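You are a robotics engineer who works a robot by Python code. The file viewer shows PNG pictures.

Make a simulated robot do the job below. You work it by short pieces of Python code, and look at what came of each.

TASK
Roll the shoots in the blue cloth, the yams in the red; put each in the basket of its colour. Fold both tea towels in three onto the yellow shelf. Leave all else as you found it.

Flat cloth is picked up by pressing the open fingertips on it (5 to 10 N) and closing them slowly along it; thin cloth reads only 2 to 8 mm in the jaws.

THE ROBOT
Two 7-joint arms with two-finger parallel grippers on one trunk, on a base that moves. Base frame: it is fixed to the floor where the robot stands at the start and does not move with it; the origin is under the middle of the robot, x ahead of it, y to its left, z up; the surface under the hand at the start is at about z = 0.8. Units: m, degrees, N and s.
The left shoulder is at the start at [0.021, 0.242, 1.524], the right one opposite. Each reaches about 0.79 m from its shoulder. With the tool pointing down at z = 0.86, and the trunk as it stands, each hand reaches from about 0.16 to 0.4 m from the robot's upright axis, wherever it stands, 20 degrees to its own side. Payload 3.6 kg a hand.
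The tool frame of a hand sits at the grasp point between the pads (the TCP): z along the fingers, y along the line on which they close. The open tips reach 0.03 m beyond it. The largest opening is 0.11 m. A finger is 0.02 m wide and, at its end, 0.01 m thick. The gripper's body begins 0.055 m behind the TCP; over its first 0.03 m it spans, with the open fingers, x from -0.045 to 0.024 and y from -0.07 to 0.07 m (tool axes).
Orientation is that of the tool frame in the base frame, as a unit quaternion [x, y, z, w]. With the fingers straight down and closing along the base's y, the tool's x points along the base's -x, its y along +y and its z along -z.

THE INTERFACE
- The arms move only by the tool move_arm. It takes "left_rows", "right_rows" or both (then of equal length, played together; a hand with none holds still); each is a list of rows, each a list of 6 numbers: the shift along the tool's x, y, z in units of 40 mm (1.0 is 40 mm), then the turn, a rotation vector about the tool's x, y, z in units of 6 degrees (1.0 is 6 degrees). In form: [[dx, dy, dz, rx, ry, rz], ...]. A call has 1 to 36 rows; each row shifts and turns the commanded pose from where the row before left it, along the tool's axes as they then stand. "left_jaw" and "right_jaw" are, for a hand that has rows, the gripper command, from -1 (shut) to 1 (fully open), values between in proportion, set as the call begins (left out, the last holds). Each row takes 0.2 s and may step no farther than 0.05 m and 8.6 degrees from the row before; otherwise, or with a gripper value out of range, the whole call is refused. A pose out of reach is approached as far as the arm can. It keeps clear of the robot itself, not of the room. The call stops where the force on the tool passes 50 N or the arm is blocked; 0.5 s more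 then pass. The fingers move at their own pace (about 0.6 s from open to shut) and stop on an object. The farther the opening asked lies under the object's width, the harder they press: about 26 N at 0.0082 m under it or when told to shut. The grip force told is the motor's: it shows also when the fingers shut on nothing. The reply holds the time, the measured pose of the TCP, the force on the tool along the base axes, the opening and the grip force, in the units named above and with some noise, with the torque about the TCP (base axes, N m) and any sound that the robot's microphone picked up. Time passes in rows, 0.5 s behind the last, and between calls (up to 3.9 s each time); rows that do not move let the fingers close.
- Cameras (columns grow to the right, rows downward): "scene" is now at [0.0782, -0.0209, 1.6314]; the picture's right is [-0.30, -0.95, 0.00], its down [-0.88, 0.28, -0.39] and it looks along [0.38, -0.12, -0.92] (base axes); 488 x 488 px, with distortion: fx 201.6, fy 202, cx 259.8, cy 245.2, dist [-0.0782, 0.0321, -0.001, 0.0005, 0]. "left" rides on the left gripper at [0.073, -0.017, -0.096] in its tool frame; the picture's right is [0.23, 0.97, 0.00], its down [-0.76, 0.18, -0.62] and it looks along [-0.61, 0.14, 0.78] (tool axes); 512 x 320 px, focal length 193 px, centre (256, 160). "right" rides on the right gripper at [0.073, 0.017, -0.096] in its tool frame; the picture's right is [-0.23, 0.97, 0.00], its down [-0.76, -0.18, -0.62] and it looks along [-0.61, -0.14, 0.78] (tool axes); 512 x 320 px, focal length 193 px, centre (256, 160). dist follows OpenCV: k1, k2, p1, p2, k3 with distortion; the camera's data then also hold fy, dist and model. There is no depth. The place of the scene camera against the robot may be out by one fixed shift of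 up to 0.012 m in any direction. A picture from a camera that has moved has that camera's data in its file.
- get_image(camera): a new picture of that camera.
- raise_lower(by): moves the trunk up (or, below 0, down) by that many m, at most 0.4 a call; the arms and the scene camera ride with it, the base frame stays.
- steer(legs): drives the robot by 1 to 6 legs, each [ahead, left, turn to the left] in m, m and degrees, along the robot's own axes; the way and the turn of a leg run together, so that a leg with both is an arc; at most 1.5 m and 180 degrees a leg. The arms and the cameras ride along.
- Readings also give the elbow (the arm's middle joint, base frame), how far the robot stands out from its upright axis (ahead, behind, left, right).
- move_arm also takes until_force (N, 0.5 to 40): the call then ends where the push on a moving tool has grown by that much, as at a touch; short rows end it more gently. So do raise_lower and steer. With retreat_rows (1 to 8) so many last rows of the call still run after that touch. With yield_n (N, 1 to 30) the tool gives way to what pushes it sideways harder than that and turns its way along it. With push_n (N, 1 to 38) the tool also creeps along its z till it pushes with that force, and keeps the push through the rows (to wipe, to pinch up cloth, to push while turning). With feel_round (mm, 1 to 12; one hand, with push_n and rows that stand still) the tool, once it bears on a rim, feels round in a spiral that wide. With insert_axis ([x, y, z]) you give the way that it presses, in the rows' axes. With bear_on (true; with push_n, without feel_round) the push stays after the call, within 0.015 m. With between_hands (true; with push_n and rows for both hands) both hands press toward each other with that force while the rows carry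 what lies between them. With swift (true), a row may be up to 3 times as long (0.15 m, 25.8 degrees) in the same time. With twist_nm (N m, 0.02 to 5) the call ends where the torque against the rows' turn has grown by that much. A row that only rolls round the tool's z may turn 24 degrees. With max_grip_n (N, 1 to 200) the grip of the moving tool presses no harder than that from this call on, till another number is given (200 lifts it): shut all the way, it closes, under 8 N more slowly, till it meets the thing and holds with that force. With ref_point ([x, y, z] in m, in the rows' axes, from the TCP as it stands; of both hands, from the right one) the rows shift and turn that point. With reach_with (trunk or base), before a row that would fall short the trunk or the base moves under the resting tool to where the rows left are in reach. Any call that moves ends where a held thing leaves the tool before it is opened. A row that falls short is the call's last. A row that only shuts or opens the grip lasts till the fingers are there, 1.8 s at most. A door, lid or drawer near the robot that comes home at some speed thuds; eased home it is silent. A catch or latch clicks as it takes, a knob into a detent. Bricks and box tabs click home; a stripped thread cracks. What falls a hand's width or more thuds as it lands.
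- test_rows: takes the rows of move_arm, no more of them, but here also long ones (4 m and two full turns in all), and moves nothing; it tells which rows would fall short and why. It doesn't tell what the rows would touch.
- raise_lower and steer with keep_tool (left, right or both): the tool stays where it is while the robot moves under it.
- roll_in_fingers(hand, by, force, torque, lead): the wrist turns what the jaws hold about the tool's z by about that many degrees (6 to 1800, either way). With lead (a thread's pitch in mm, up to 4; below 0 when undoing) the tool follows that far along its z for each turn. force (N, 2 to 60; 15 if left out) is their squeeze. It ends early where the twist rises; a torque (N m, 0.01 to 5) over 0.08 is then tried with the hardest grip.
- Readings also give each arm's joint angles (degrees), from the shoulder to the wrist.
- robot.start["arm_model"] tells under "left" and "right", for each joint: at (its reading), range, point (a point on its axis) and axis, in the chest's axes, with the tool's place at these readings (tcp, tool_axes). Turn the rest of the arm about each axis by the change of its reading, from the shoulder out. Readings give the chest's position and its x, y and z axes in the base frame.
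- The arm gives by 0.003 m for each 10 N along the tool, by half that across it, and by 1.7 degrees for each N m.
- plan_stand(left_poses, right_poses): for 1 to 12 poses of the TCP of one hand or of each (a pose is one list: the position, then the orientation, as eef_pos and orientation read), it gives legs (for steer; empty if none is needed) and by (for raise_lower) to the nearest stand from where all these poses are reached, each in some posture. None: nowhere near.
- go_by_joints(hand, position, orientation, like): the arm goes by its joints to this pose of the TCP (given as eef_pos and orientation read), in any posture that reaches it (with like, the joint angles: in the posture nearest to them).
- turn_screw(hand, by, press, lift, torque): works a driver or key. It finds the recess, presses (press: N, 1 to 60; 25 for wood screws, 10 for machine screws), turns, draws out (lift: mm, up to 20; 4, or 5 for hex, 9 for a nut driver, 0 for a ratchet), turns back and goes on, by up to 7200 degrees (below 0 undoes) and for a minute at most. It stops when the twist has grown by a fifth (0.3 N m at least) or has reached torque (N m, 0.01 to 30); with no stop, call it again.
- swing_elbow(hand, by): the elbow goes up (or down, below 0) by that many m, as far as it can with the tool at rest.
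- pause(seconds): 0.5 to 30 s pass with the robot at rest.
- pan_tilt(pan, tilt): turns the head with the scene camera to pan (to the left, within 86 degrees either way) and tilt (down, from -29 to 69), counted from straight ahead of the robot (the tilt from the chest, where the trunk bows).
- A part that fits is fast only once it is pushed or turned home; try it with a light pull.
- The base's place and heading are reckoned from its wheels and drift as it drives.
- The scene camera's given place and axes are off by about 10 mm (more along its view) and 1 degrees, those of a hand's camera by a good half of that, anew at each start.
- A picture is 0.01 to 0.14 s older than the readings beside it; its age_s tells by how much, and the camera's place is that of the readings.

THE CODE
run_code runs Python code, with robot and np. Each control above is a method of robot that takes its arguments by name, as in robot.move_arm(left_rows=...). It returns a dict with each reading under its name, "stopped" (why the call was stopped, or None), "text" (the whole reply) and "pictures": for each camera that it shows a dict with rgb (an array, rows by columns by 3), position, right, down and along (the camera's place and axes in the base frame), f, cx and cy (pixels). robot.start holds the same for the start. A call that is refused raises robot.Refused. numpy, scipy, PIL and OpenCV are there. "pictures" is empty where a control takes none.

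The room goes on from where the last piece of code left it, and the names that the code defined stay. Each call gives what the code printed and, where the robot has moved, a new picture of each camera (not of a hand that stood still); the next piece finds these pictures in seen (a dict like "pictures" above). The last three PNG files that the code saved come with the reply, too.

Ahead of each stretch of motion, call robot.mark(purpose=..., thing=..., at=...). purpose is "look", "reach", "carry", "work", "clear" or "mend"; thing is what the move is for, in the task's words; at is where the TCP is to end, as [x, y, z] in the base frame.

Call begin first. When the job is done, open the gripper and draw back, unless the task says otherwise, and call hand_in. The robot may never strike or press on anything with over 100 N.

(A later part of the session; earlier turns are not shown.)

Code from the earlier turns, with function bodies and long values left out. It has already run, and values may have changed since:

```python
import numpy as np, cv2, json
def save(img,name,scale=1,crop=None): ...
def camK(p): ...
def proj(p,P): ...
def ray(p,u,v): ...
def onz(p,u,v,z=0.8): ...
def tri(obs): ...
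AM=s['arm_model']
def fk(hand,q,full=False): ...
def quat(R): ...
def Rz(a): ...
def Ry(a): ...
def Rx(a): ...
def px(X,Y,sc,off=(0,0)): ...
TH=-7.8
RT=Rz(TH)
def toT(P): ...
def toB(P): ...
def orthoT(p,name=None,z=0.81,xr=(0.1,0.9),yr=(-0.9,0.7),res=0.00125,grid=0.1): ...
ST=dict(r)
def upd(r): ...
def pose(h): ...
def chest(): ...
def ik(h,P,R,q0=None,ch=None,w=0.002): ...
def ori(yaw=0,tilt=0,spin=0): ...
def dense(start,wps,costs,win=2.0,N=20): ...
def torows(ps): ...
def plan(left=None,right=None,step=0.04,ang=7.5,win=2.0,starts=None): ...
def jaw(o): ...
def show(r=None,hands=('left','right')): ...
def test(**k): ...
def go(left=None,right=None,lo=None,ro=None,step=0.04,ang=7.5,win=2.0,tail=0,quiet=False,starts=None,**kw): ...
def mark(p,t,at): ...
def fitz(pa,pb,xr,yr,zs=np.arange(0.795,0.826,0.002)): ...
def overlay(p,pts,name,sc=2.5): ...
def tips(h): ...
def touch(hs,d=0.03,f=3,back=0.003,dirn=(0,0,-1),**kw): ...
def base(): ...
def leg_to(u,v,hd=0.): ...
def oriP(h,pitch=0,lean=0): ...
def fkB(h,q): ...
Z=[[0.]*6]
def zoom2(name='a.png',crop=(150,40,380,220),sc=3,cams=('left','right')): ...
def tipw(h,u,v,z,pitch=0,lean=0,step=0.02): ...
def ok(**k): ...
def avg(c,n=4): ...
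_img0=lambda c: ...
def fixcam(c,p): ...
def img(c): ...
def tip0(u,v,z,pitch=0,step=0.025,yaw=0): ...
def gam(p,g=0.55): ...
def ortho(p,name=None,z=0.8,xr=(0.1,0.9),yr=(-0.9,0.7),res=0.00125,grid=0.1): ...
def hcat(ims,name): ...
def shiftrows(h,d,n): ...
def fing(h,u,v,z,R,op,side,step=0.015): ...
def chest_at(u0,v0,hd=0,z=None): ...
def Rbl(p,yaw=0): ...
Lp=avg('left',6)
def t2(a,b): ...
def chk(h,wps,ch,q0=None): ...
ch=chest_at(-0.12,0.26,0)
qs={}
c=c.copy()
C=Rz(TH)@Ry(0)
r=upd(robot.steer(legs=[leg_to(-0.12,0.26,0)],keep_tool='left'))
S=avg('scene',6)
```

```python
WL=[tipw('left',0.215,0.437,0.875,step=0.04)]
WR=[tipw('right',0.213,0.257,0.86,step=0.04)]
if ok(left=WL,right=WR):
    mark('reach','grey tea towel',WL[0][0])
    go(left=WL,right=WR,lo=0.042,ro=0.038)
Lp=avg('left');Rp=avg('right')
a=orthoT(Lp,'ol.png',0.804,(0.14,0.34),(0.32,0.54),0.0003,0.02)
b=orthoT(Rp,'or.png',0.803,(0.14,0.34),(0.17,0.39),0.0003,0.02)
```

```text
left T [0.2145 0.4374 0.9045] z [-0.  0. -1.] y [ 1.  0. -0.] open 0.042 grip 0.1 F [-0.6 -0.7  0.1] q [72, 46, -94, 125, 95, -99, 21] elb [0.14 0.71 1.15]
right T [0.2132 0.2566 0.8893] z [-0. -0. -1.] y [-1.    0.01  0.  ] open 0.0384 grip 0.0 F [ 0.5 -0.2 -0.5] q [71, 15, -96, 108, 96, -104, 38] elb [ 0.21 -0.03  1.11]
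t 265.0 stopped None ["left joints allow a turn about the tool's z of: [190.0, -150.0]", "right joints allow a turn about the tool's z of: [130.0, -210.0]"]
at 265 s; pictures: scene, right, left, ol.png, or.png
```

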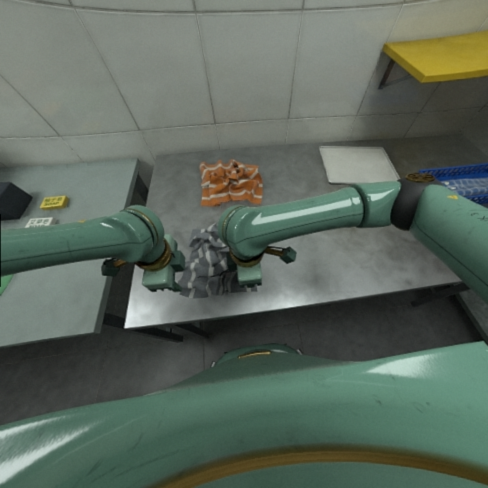

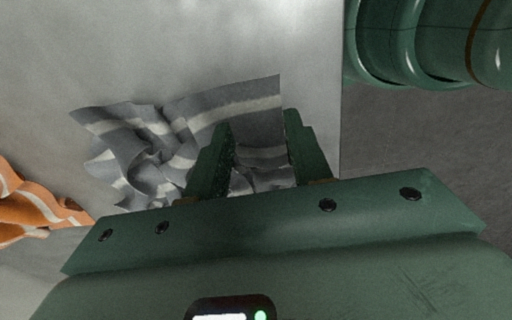

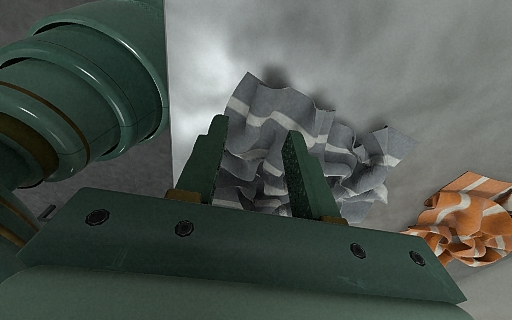

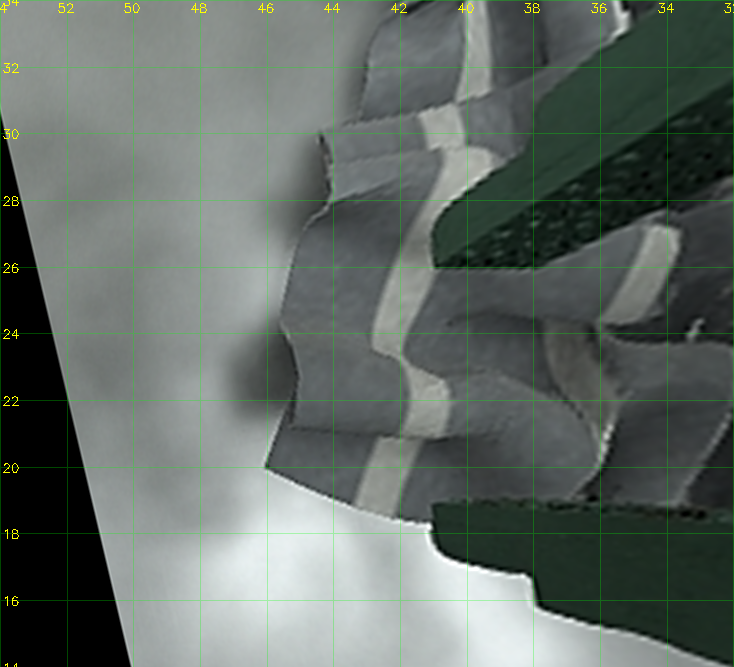

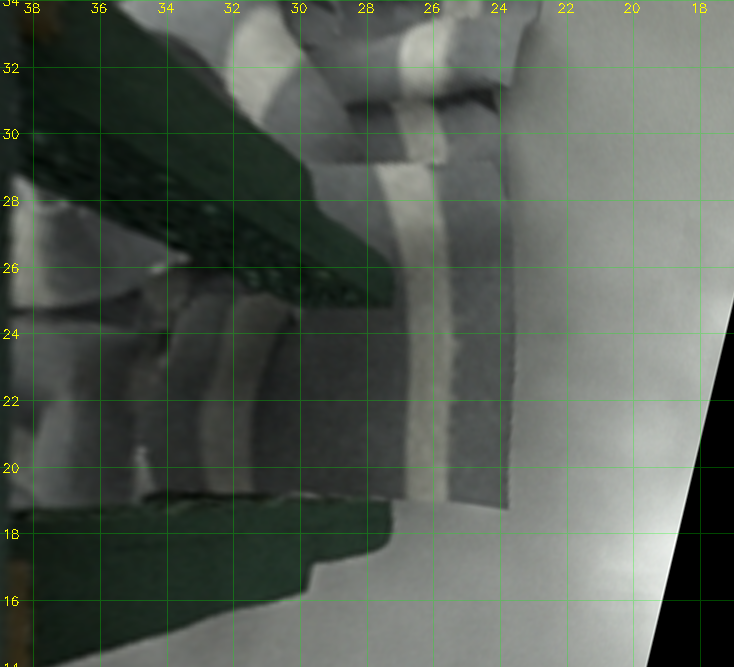

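```python
Lp=avg('left',8);save(gam(Lp,0.8)['rgb'],'l.png',7,(205,55,345,175))
save(avg('right',8)['rgb'],'r.png',4,(55,55,325,215))
print(toT(Lp['position']))
```

```text
[0.19778878 0.50945659 1.0017    ]
at 265 s; pictures: l.png, r.png
```

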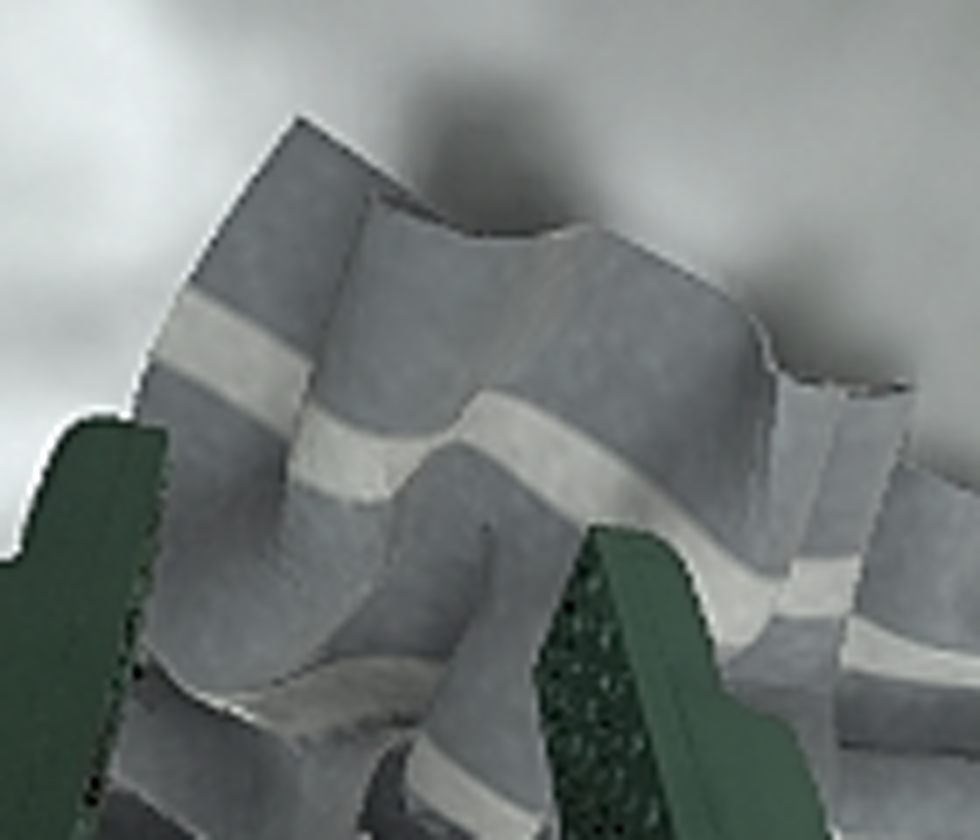

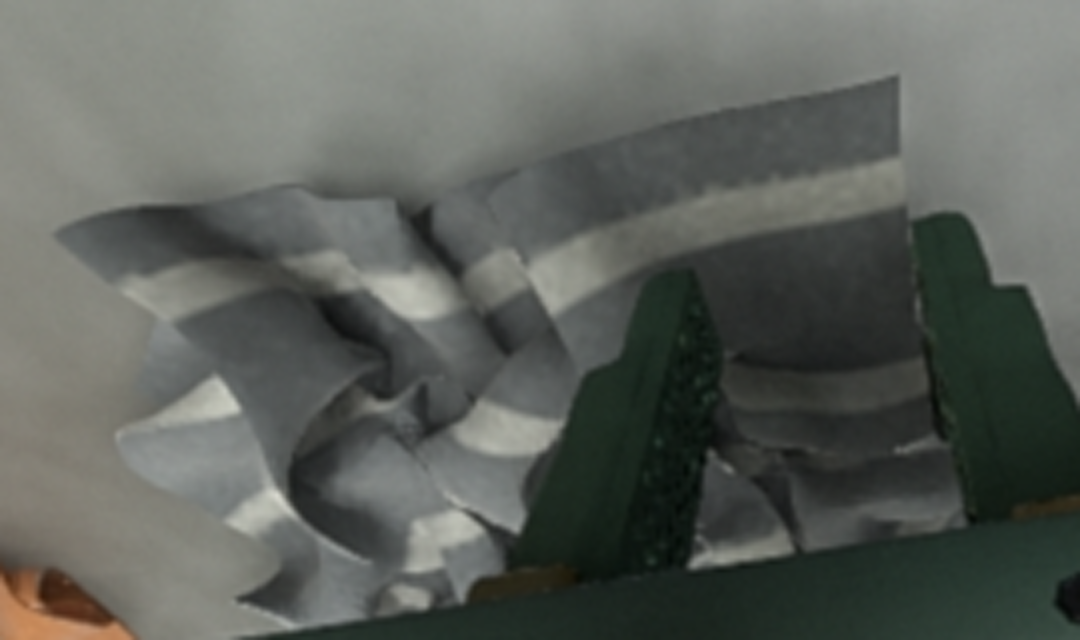

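```python
def oriQ(h,pitch=0,yaw=0,lean=0): return RT@Rz(yaw)@RT.T@oriP(h,pitch,lean)
def tq(h,u,v,z,pitch=0,yaw=0,step=0.02,lean=0):
    R=oriQ(h,pitch,yaw,lean);return (np.array([u,v,z])-0.03*toT(R[:,2]),R,step)
e1=np.array([np.cos(np.radians(18)),-np.sin(np.radians(18))]);e2=np.array([-np.sin(np.radians(18)),-np.cos(np.radians(18))])
C=np.array([0.2005,0.458]);P=C+0.018*e2+0.015*e1
Q=P-0.014*e1
WL=[tq('left',*Q,0.845,20,-18,0.015),tq('left',*P,0.810,20,-18,0.012)]
WR=[tq('right',0.216,0.253,0.83,0,-3,0.015),tq('right',0.216,0.253,0.812,0,-3,0.012)]
if ok(left=WL,right=WR):
    mark('reach','grey tea towel',WL[-1][0])
    go(left=WL,right=WR,lo=0.0,ro=0.038,ang=6)
Lp=avg('left',4);save(gam(Lp,0.8)['rgb'],'l.png',5,(165,35,365,195))
```

```text
left T [0.2003 0.4385 0.8384] z [ 0.33 -0.1  -0.94] y [ 0.89 -0.29  0.34] open 0.0 grip 5.4 F [-0.4 -1.   0.8] q [56, 51, -99, 129, 49, -83, 6] elb [0.09 0.73 1.1 ]
right T [0.2157 0.2534 0.8423] z [ 0.  0. -1.] y [-1.    0.05 -0.  ] open 0.0384 grip 0.1 F [ 0.4  0.3 -0.5] q [65, 16, -97, 102, 88, -100, 35] elb [ 0.2  -0.03  1.08]
t 267.4 stopped None ["left joints allow a turn about the tool's z of: [210.0, -230.0]", "right joints allow a turn about the tool's z of: [130.0, -200.0]"]
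at 267 s; pictures: scene, right, left, l.png
```

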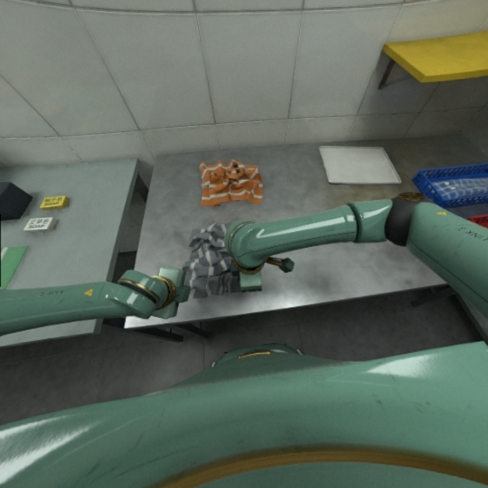

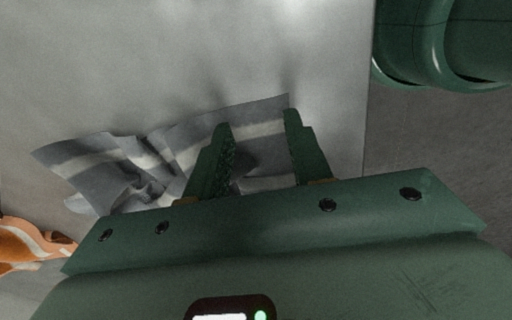

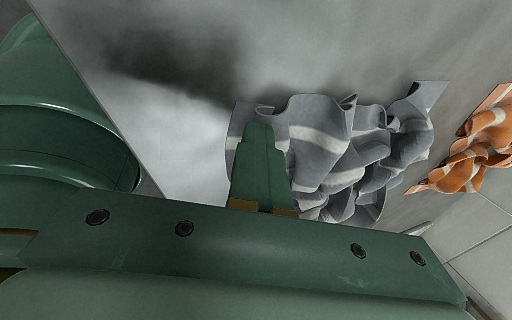

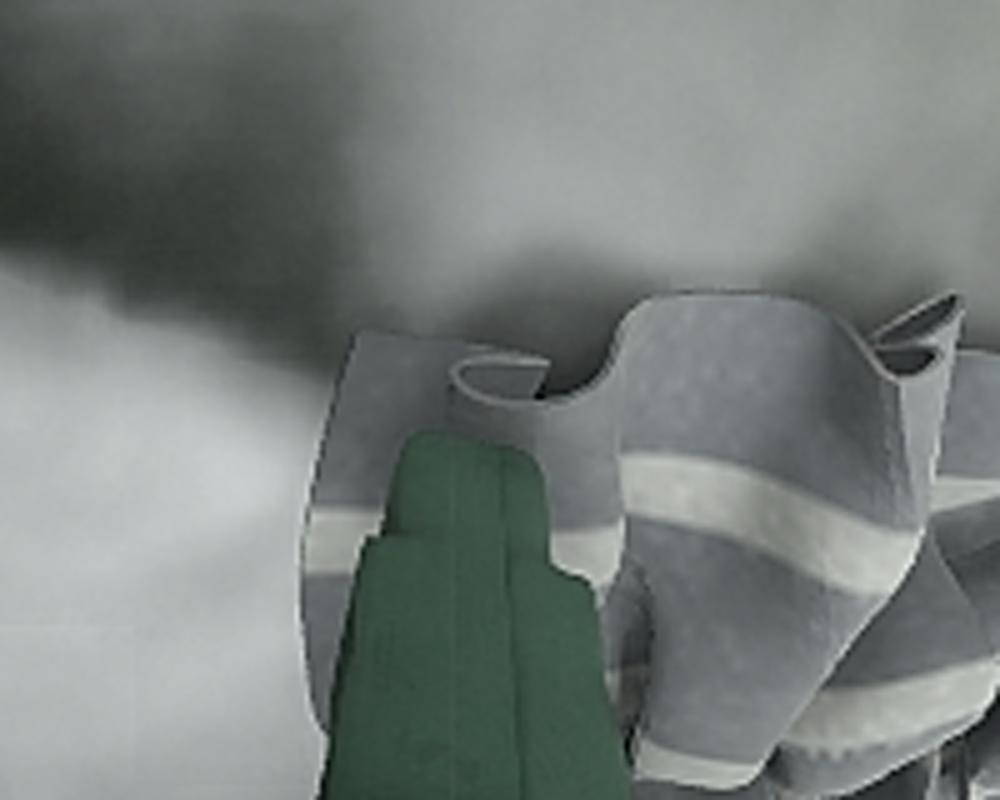

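```python
mark('work','grey tea towel',(0.158,0.452,0.833))
rows=shiftrows('left',np.r_[-0.007*e1,-0.003],2)+Z*3+shiftrows('left',np.r_[-0.043*e1,0],5)+Z
r=upd(robot.move_arm(left_rows=rows,push_n=4));show(r,('left',))
Lp=avg('left',4);save(gam(Lp,0.8)['rgb'],'l.png',5,(205,35,405,195))
```

```text
left T [0.1569 0.4528 0.8324] z [ 0.33 -0.11 -0.94] y [ 0.89 -0.29  0.35] open 0.0 grip 5.1 F [ 3.2 -2.6 14.6] q [51, 56, -101, 134, 40, -83, 9] elb [0.06 0.75 1.1 ]
t 269.8 stopped None ["left joints allow a turn about the tool's z of: [210.0, -240.0]"]
at 270 s; pictures: scene, left, l.png
```

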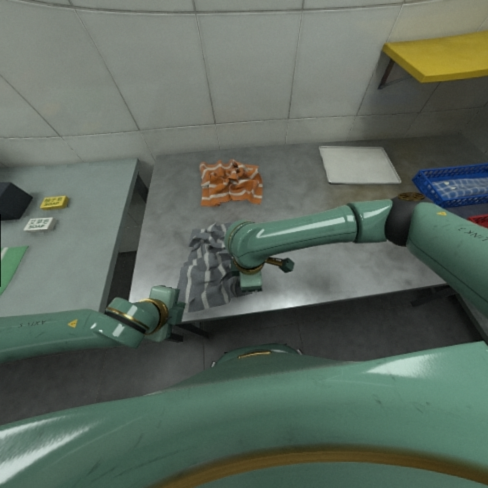

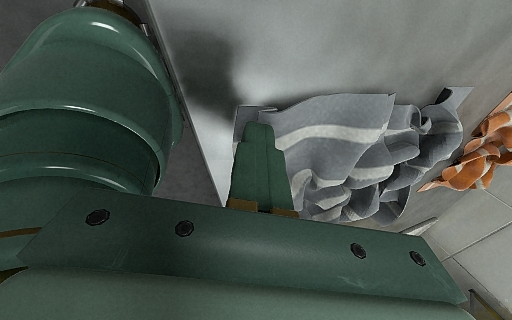

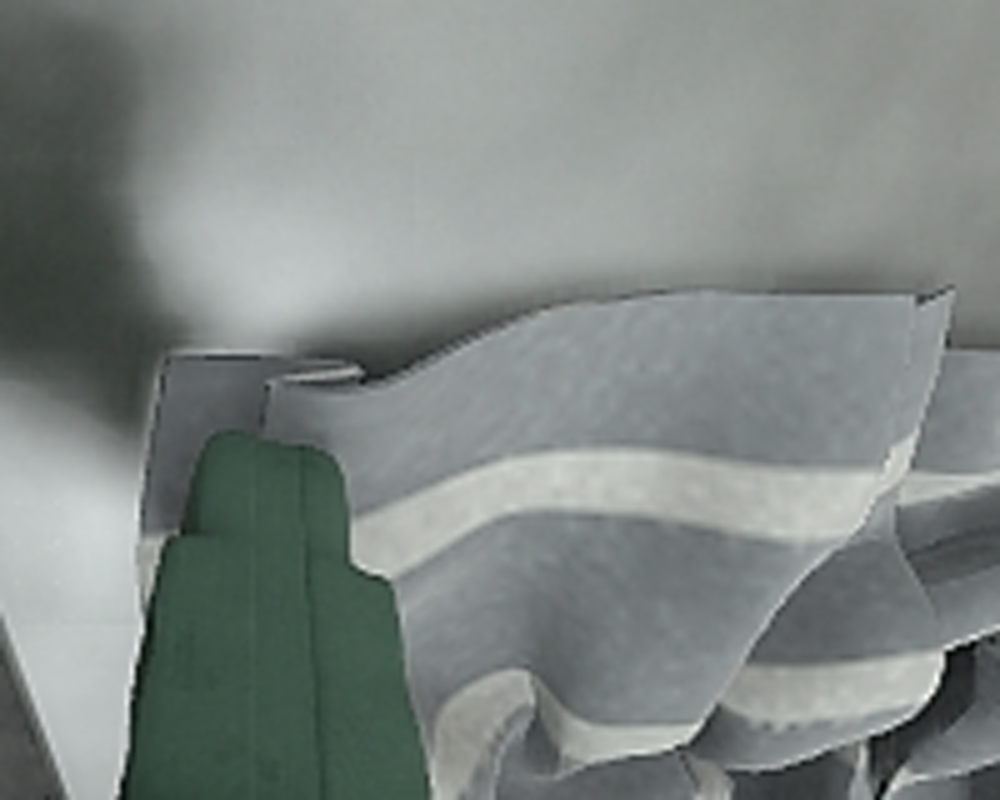

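```python
print([toT(onz(Lp,*px(x,y,5,(205,35)),0.803)).round(4) for x,y in[(165,355),(140,535),(360,372),(270,382),(262,438)]])
print(toT(np.array(tips('left')).mean(0)))
T=toT(np.array(tips('left')).mean(0))[:2]
WL=[tq('left',*(T-0.004*e1),0.822,10,-18,0.012)]
mark('work','grey tea towel',WL[-1][0])
go(left=WL)
Lp=avg('left',4);save(gam(Lp,0.8)['rgb'],'l.png',5,(205,35,405,195))
```

```text
[array([0.1562, 0.4735, 0.803 ]), array([0.1484, 0.4455, 0.803 ]), array([0.1843, 0.4637, 0.803 ]), array([0.1705, 0.4657, 0.803 ]), array([0.1687, 0.4569, 0.803 ])]
[0.16694559 0.44933482 0.80434232]
left T [0.1561 0.4526 0.847 ] z [ 0.16 -0.05 -0.99] y [ 0.94 -0.31  0.17] open 0.0 grip 5.4 F [-0.2 -1.   0.5] q [57, 53, -99, 134, 62, -90, 7] elb [0.09 0.74 1.11]
t 271.0 stopped None ["left joints allow a turn about the tool's z of: [200.0, -220.0]"]
at 271 s; pictures: scene, left, l.png
```

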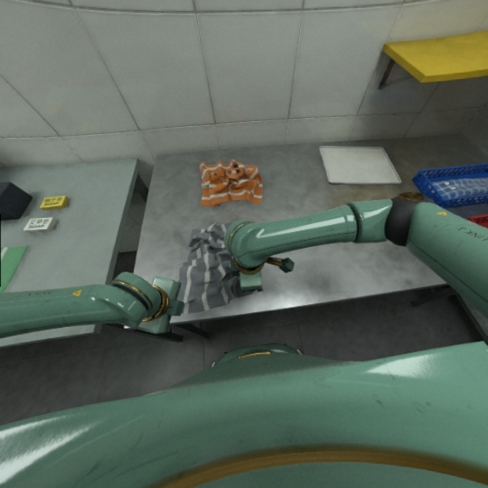

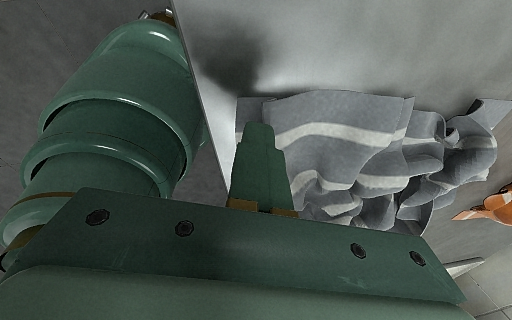

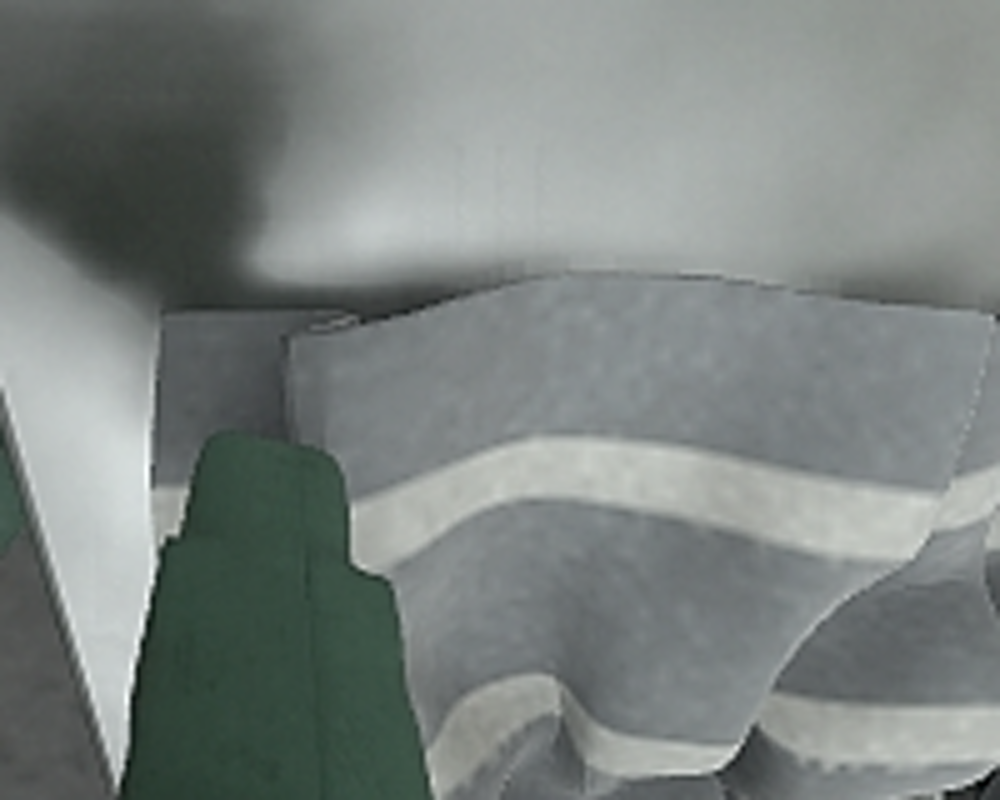

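```python
pts=[toT(onz(Lp,*px(x,y,5,(205,35)),0.803)).round(4) for x,y in[(162,313),(153,500),(358,318),(290,340),(292,440)]];print(pts)
C=pts[0][:2];d=(pts[1]-pts[0])[:2];e2=d/np.linalg.norm(d);e1=np.array([-e2[1],e2[0]]);print(e1,e2,np.degrees(np.arctan2(e1[1],e1[0])))
P=C+0.017*e2+0.0115*e1;print(P)
go(left=[tq('left',*P,0.806,3,-16,0.012)],quiet=True)
r=upd(robot.move_arm(left_rows=Z*4,push_n=4));show(r,('left',))
r=upd(robot.move_arm(left_rows=shiftrows('left',np.r_[0.012*e1,0],2)+Z*2,left_jaw=jaw(0.040),push_n=4));show(r,('left',))
Lp=avg('left',4);save(gam(Lp,0.8)['rgb'],'l.png',5,(185,35,385,195))
Rp=avg('right',4);save(gam(Rp,0.8)['rgb'],'r.png',5,(145,55,345,215))
```

```text
[array([0.1509, 0.474 , 0.803 ]), array([0.1447, 0.4425, 0.803 ]), array([0.1801, 0.4688, 0.803 ]), array([0.1695, 0.4669, 0.803 ]), array([0.1688, 0.4497, 0.803 ])]
[ 0.98117511 -0.19312018] [-0.19312018 -0.98117511] -11.134930637306121
[0.15890047 0.45509914]
left T [0.1577 0.4559 0.832 ] z [ 0.05 -0.01 -1.  ] y [ 0.96 -0.27  0.05] open 0.0 grip 5.0 F [-0.  -0.7  3.3] q [58, 51, -99, 128, 71, -90, 5] elb [0.1  0.73 1.11]
t 273.2 stopped None ["left joints allow a turn about the tool's z of: [190.0, -170.0]"]
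left T [0.1696 0.4534 0.8315] z [ 0.05 -0.01 -1.  ] y [ 0.96 -0.27  0.05] open 0.0402 grip 0.2 F [-1.4  1.2  1.8] q [59, 50, -98, 126, 72, -90, 4] elb [0.1  0.73 1.11]
t 274.3 stopped None ["left joints allow a turn about the tool's z of: [180.0, -170.0]"]
at 274 s; pictures: scene, left, l.png, r.png
```

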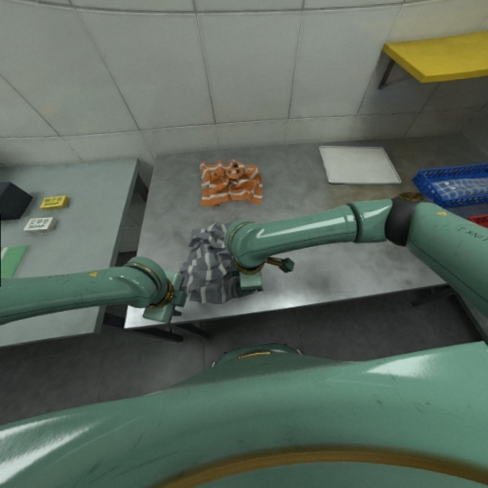

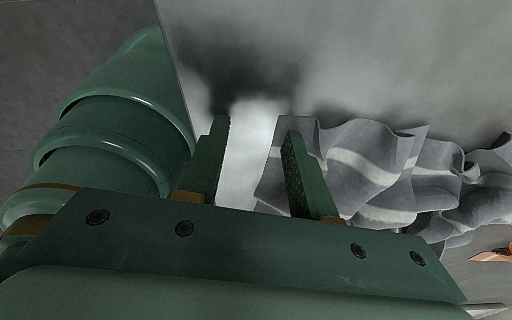

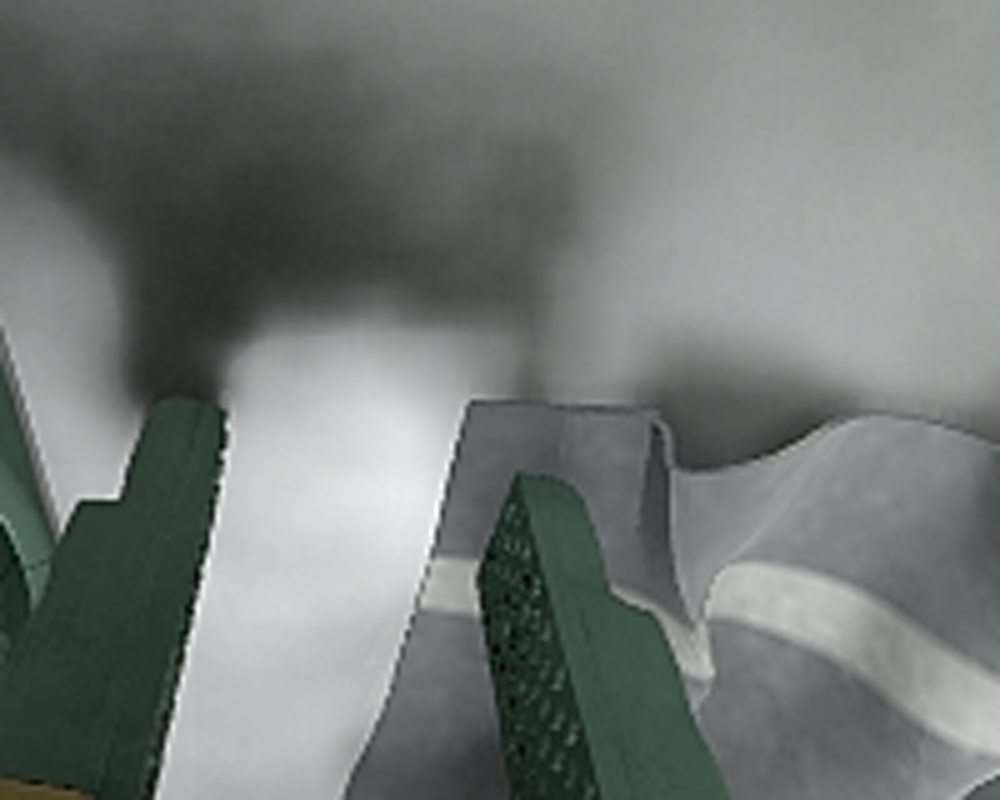

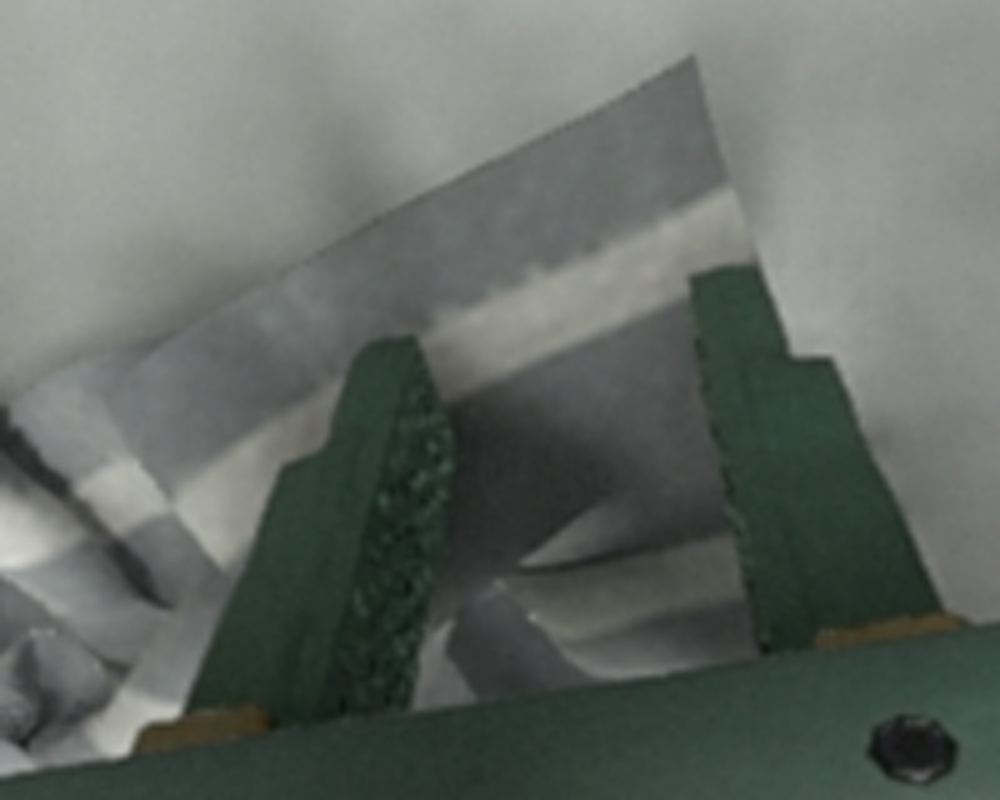

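```python
print([toT(onz(Rp,*px(x,y,5,(145,55)),0.803)).round(4) for x,y in[(693,55),(757,258),(400,208)]])
print([toT(onz(Lp,*px(x,y,5,(185,35)),0.803)).round(4) for x,y in[(470,402),(420,612),(650,410)]])
mark('work','grey tea towel',(0.125,0.466,0.832))
e1=np.array([np.cos(np.radians(18)),-np.sin(np.radians(18))])
r=upd(robot.move_arm(left_rows=Z+shiftrows('left',np.r_[-0.046*e1,0],5),push_n=4));show(r,('left',))
Lp=avg('left',4);save(gam(Lp,0.8)['rgb'],'l.png',5,(205,35,405,195))
```

```text
[array([0.1877, 0.2192, 0.803 ]), array([0.1837, 0.2493, 0.803 ]), array([0.2323, 0.2277, 0.803 ])]
[array([0.1875, 0.4665, 0.803 ]), array([0.1801, 0.4293, 0.803 ]), array([0.2134, 0.4633, 0.803 ])]
left T [0.1258 0.4673 0.8306] z [ 0.06 -0.02 -1.  ] y [ 0.96 -0.27  0.06] open 0.0402 grip 0.4 F [ 0.2 -1.2  3.9] q [55, 55, -100, 133, 65, -90, 8] elb [0.08 0.74 1.11]
t 275.9 stopped None ["left joints allow a turn about the tool's z of: [200.0, -170.0]"]
at 276 s; pictures: scene, left, l.png
```

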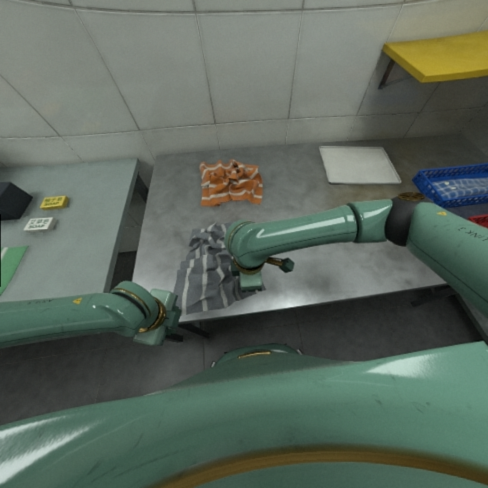

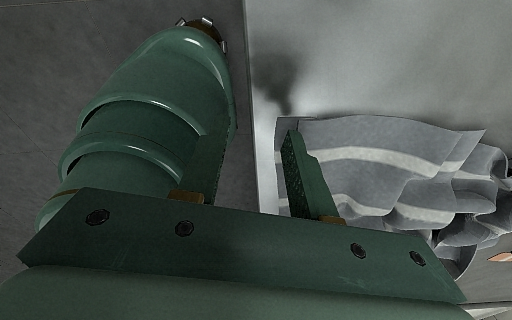

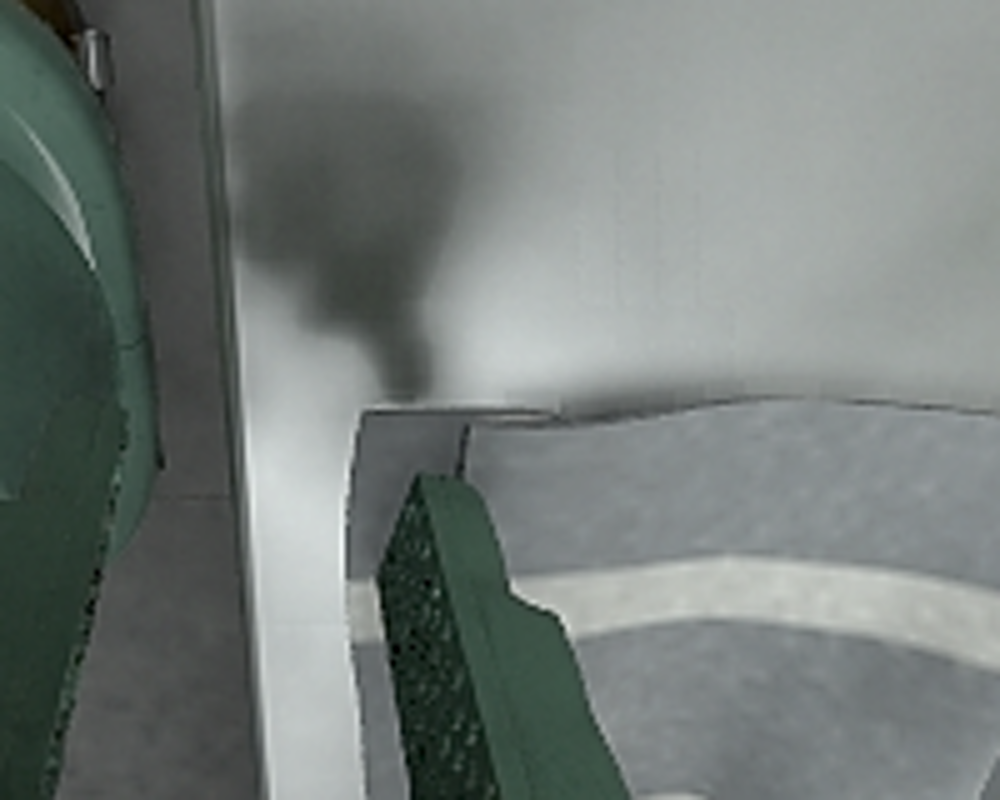

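```python
Rp=avg('right',8);save(gam(Rp,0.8)['rgb'],'r.png',4,(15,50,325,225))
save(gam(Lp,0.8)['rgb'],'l.png',4,(250,90,512,290))
orthoT(Rp,'or.png',0.803,(0.14,0.46),(0.17,0.39),0.0004,0.02)
print([toT(onz(Lp,*px(x,y,5,(205,35)),0.803)).round(4) for x,y in[(363,410),(346,580),(362,760)]])
```

```text
[array([0.1427, 0.4795, 0.803 ]), array([0.1406, 0.4499, 0.803 ]), array([0.1441, 0.4073, 0.803 ])]
at 276 s; pictures: r.png, l.png, or.png
```

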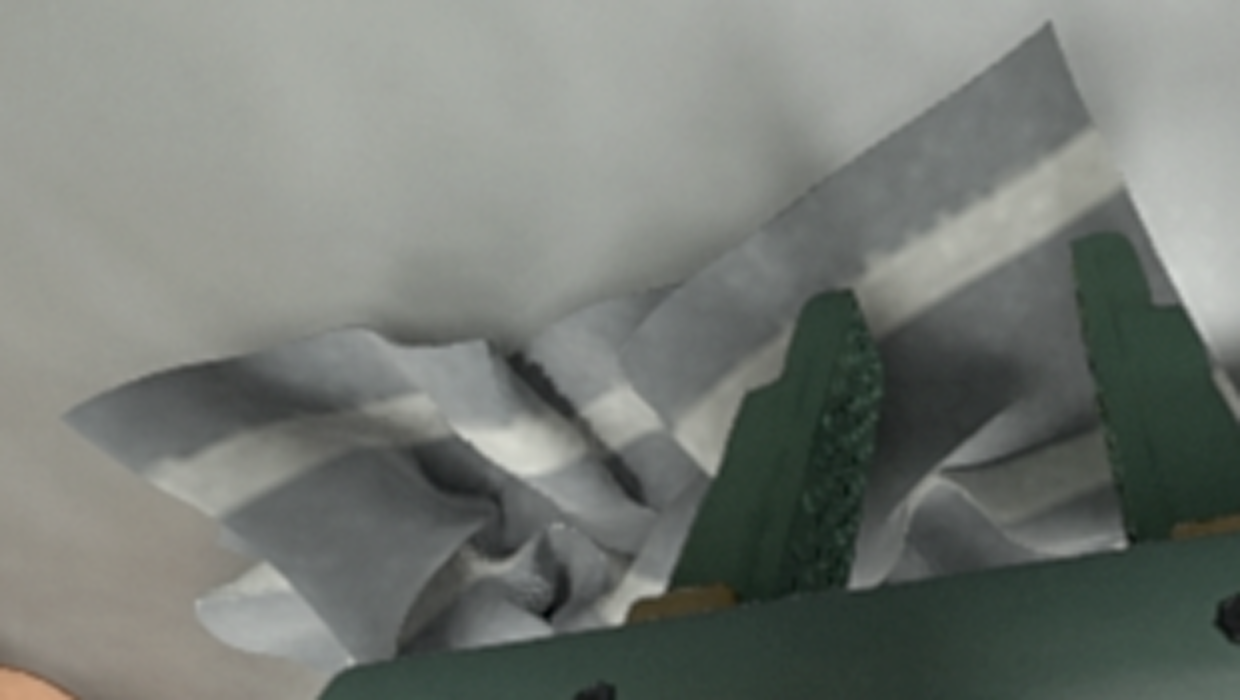

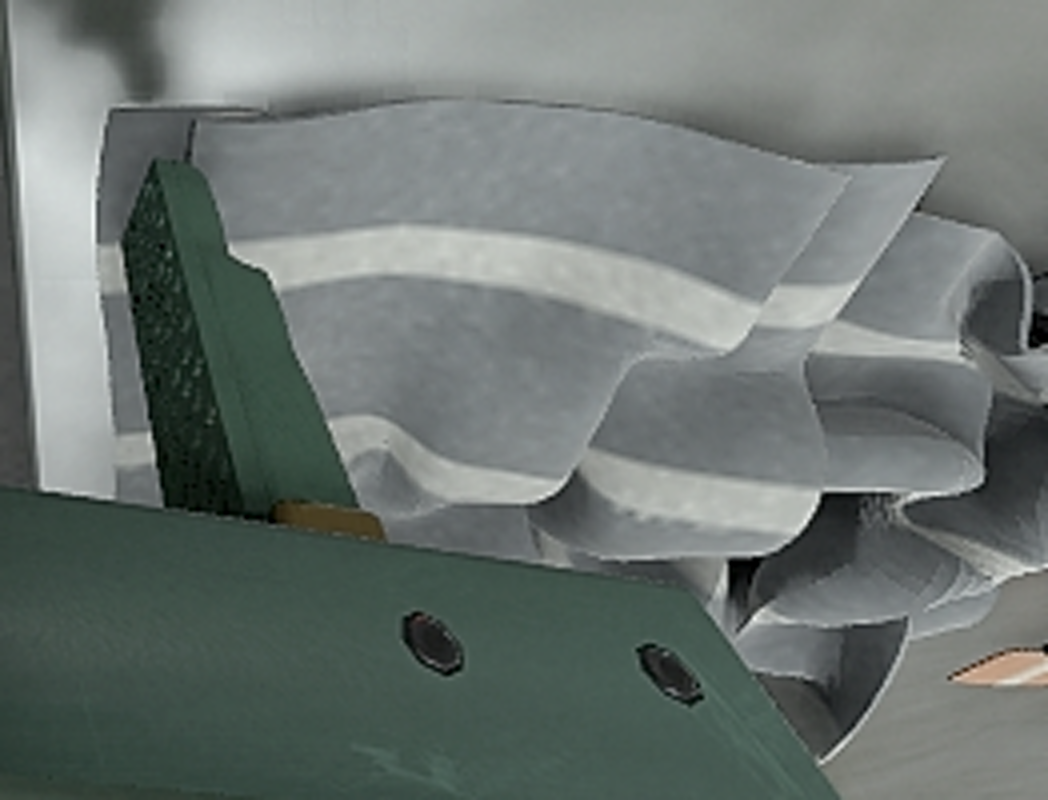

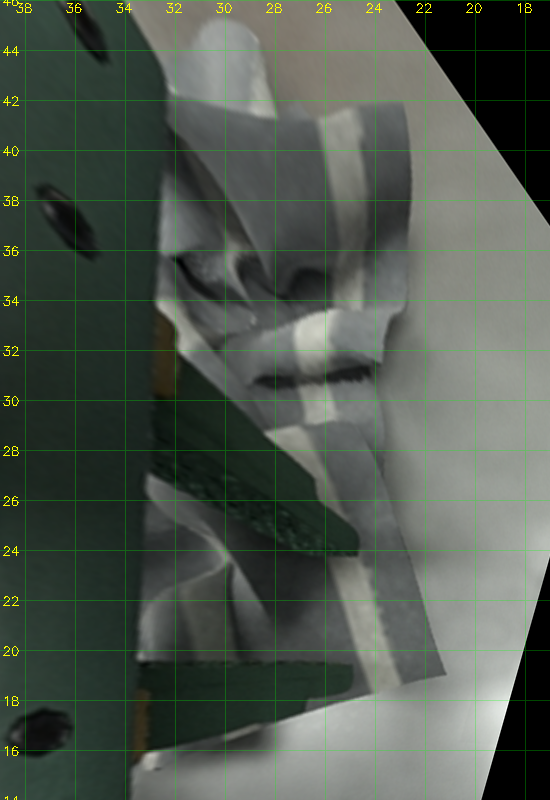

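```python
pl=toT(np.array(tips('left')).mean(0));pr=toT(np.array(tips('right')).mean(0))
WL=[tq('left',pl[0]+0.002,pl[1],0.822,2,-14,0.015),tq('left',0.171,0.459,0.826,0,-5,0.02),tq('left',0.171,0.459,0.808,0,-5,0.012)]
WR=[tq('right',pr[0],pr[1],0.822,0,0,0.015),tq('right',0.216,0.237,0.822,0,14,0.02),tq('right',0.216,0.237,0.807,0,14,0.012)]
mark('reach','grey tea towel',WL[-1][0])
go(left=WL,right=WR,lo=0.048,ro=0.048,win=1.2)
r=upd(robot.move_arm(left_rows=Z*5,right_rows=Z*5,push_n=7.5));show(r)
r=upd(robot.move_arm(left_rows=shiftrows('left',(0.012,0,0),4)+Z*3,right_rows=shiftrows('right',(0.012,0.003,0),4)+Z*3,left_jaw=-1,right_jaw=-1,push_n=7.5,max_grip_n=20));show(r)
save(gam(avg('left'),0.8)['rgb'],'l.png',4,(165,35,405,195));save(gam(avg('right'),0.8)['rgb'],'r.png',4,(105,35,345,195))
```

```text
left T [0.1707 0.4593 0.8361] z [-0.  0. -1.] y [ 1.   -0.09 -0.  ] open 0.0482 grip 0.0 F [-0.3 -0.5 -0.2] q [59, 50, -96, 125, 78, -92, 13] elb [0.1  0.73 1.11]
right T [0.2164 0.2367 0.8373] z [-0.  0. -1.] y [-0.97 -0.24  0.  ] open 0.0483 grip 0.1 F [ 0.8  0.  -0.6] q [65, 18, -97, 104, 87, -98, 16] elb [ 0.19 -0.05  1.08]
t 277.8 stopped None ["left joints allow a turn about the tool's z of: [190.0, -160.0]", "right joints allow a turn about the tool's z of: [150.0, -190.0]"]
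left T [0.1709 0.4591 0.8314] z [-0.01  0.   -1.  ] y [ 1.   -0.09 -0.01] open 0.0482 grip 0.1 F [-0.2  0.6  6.8] q [59, 50, -96, 124, 77, -92, 12] elb [0.1  0.73 1.11]
right T [0.2165 0.2371 0.8323] z [ 0.01  0.01 -1.  ] y [-0.97 -0.24 -0.01] open 0.048 grip 0.1 F [-0.7 -1.9  8.1] q [64, 18, -97, 103, 86, -98, 16] elb [ 0.19 -0.05  1.08]
t 279.1 stopped None ["left joints allow a turn about the tool's z of: [190.0, -160.0]", "right joints allow a turn about the tool's z of: [160.0, -180.0]"]
left T [0.1832 0.4583 0.8311] z [-0.01  0.   -1.  ] y [ 1.   -0.09 -0.01] open 0.0027 grip 26.0 F [-0.3 -1.   8.2] q [60, 49, -96, 122, 79, -91, 10] elb [0.11 0.72 1.11]
right T [0.229  0.2399 0.8325] z [ 0.  0. -1.] y [-0.97 -0.24 -0.  ] open 0.0 grip 14.1 F [1.9 0.7 7.9] q [65, 17, -96, 101, 87, -97, 14] elb [ 0.19 -0.04  1.08]
t 280.9 stopped None ["left joints allow a turn about the tool's z of: [180.0, -160.0]", "right joints allow a turn about the tool's z of: [160.0, -180.0]"]
at 281 s; pictures: scene, right, left, l.png, r.png
```

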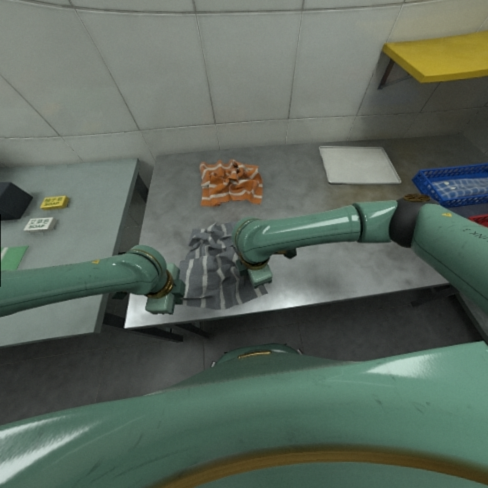

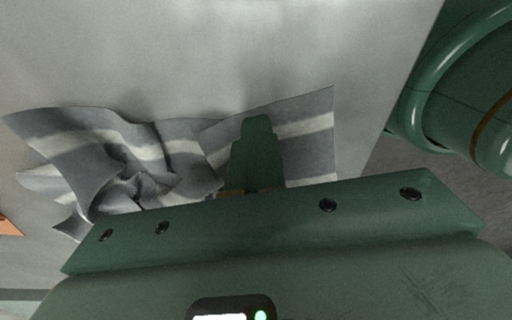

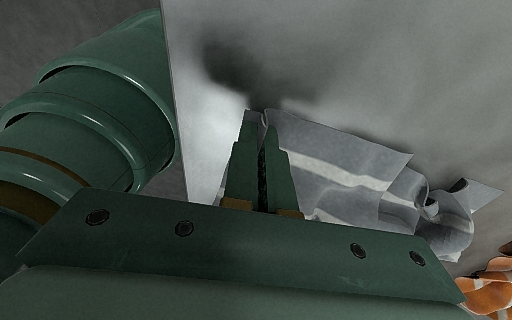

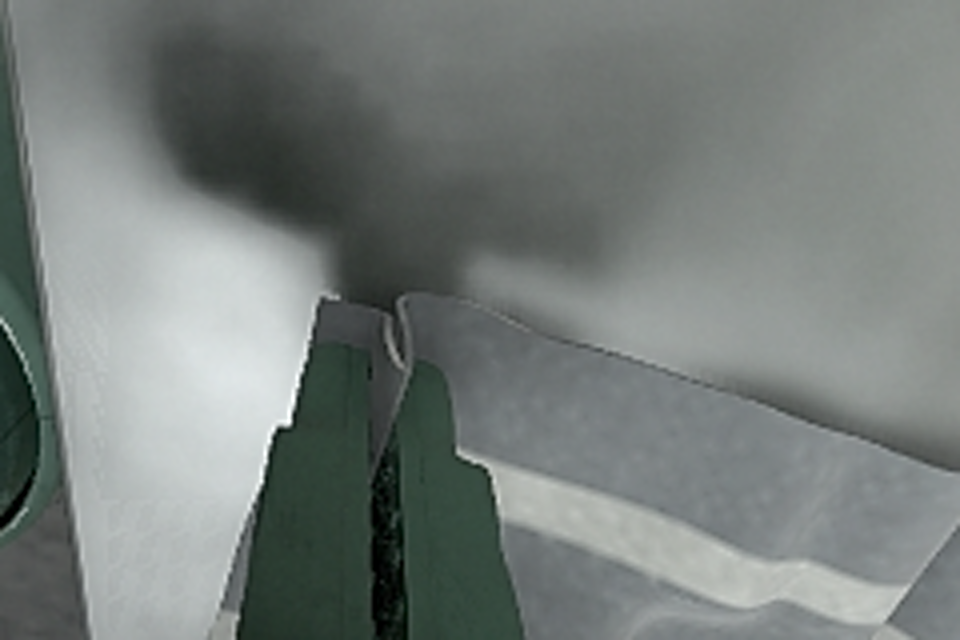

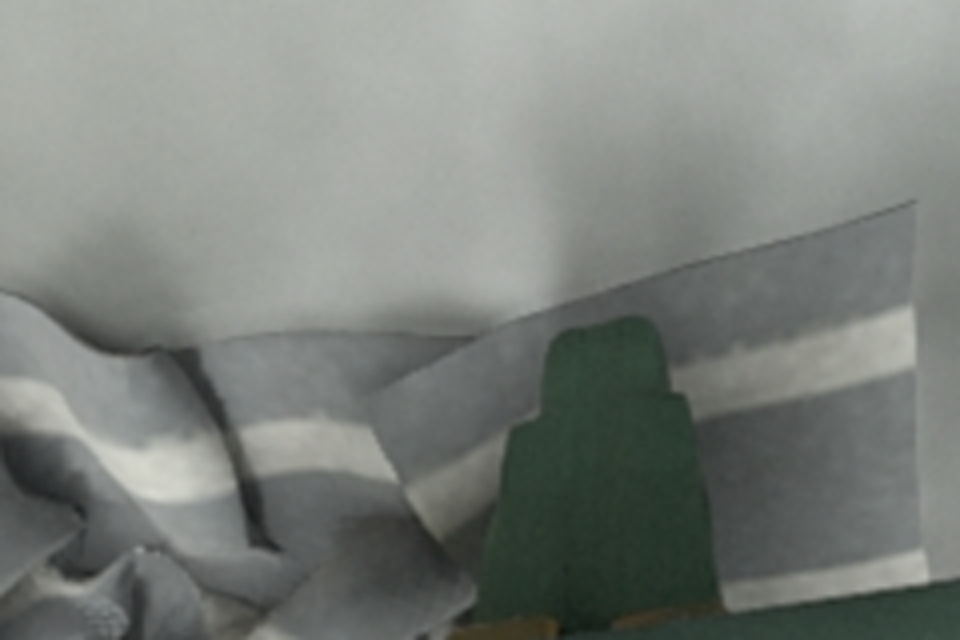

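```python
Rp=avg('right',4)
pts=[toT(onz(Rp,*px(x,y,4,(105,35)),0.803)).round(4) for x,y in[(916,202),(925,570),(475,337),(370,398)]];print(pts)
print([k for k in ST if 'right' in k])
C=pts[0][:2];d=(pts[1]-pts[0])[:2];e2=d/np.linalg.norm(d);e1=np.array([e2[1],-e2[0]]);yw=np.degrees(np.arctan2(e1[1],e1[0]));print(yw)
P=C+0.019*e2+0.029*e1;print(P)
pr=toT(np.array(tips('right')).mean(0))
mark('mend','grey tea towel',(*P,0.832))
go(right=[tq('right',pr[0],pr[1],0.816,1,14,0.015)],quiet=True,win=1)
go(right=[tq('right',*P,0.818,3,yw,0.015),tq('right',*P,0.807,3,yw,0.012)],ro=0.046,win=1.2)
t0=toT(ST['right_wrist_torque'])
r=upd(robot.move_arm(right_rows=Z*5,push_n=8));show(r,('right',));print(t0,toT(ST['right_wrist_torque']))
save(gam(avg('right'),0.8)['rgb'],'r.png',4,(105,35,345,195))
```

```text
[array([0.1791, 0.2079, 0.803 ]), array([0.155 , 0.2896, 0.803 ]), array([0.2527, 0.2332, 0.803 ]), array([0.274 , 0.2464, 0.803 ])]
['right_eef_pos', 'right_orientation', 'right_wrist_force', 'right_wrist_torque', 'right_opening', 'right_grasp_force', 'right_joint angles', 'right_elbow', 'right hand out of reach, approached as far as the arm can', "right joints allow a turn about the tool's z of", 'stopped in row 9 (right hand)', 'right_mean force', 'stopped in row 6 (right hand)', 'stopped in row 7 (right hand)']
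16.435091494052084
[0.20153944 0.23432862]
right T [0.1995 0.2338 0.8377] z [ 0.05  0.01 -1.  ] y [-0.96 -0.28 -0.05] open 0.0459 grip 0.0 F [ 0.5 -0.1 -0.7] q [64, 20, -99, 109, 83, -99, 19] elb [ 0.19 -0.05  1.08]
t 282.7 stopped None ["right joints allow a turn about the tool's z of: [150.0, -190.0]"]
right T [0.2002 0.2338 0.8324] z [ 0.04  0.01 -1.  ] y [-0.96 -0.28 -0.05] open 0.0459 grip 0.0 F [ 0.1 -0.8  8.7] q [64, 20, -99, 108, 82, -98, 18] elb [ 0.19 -0.05  1.08]
t 284.2 stopped None ["right joints allow a turn about the tool's z of: [160.0, -190.0]"]
[0.01886519 0.08333129 0.01      ] [-0.09025206  0.29043857  0.04      ]
at 284 s; pictures: scene, right, r.png
```

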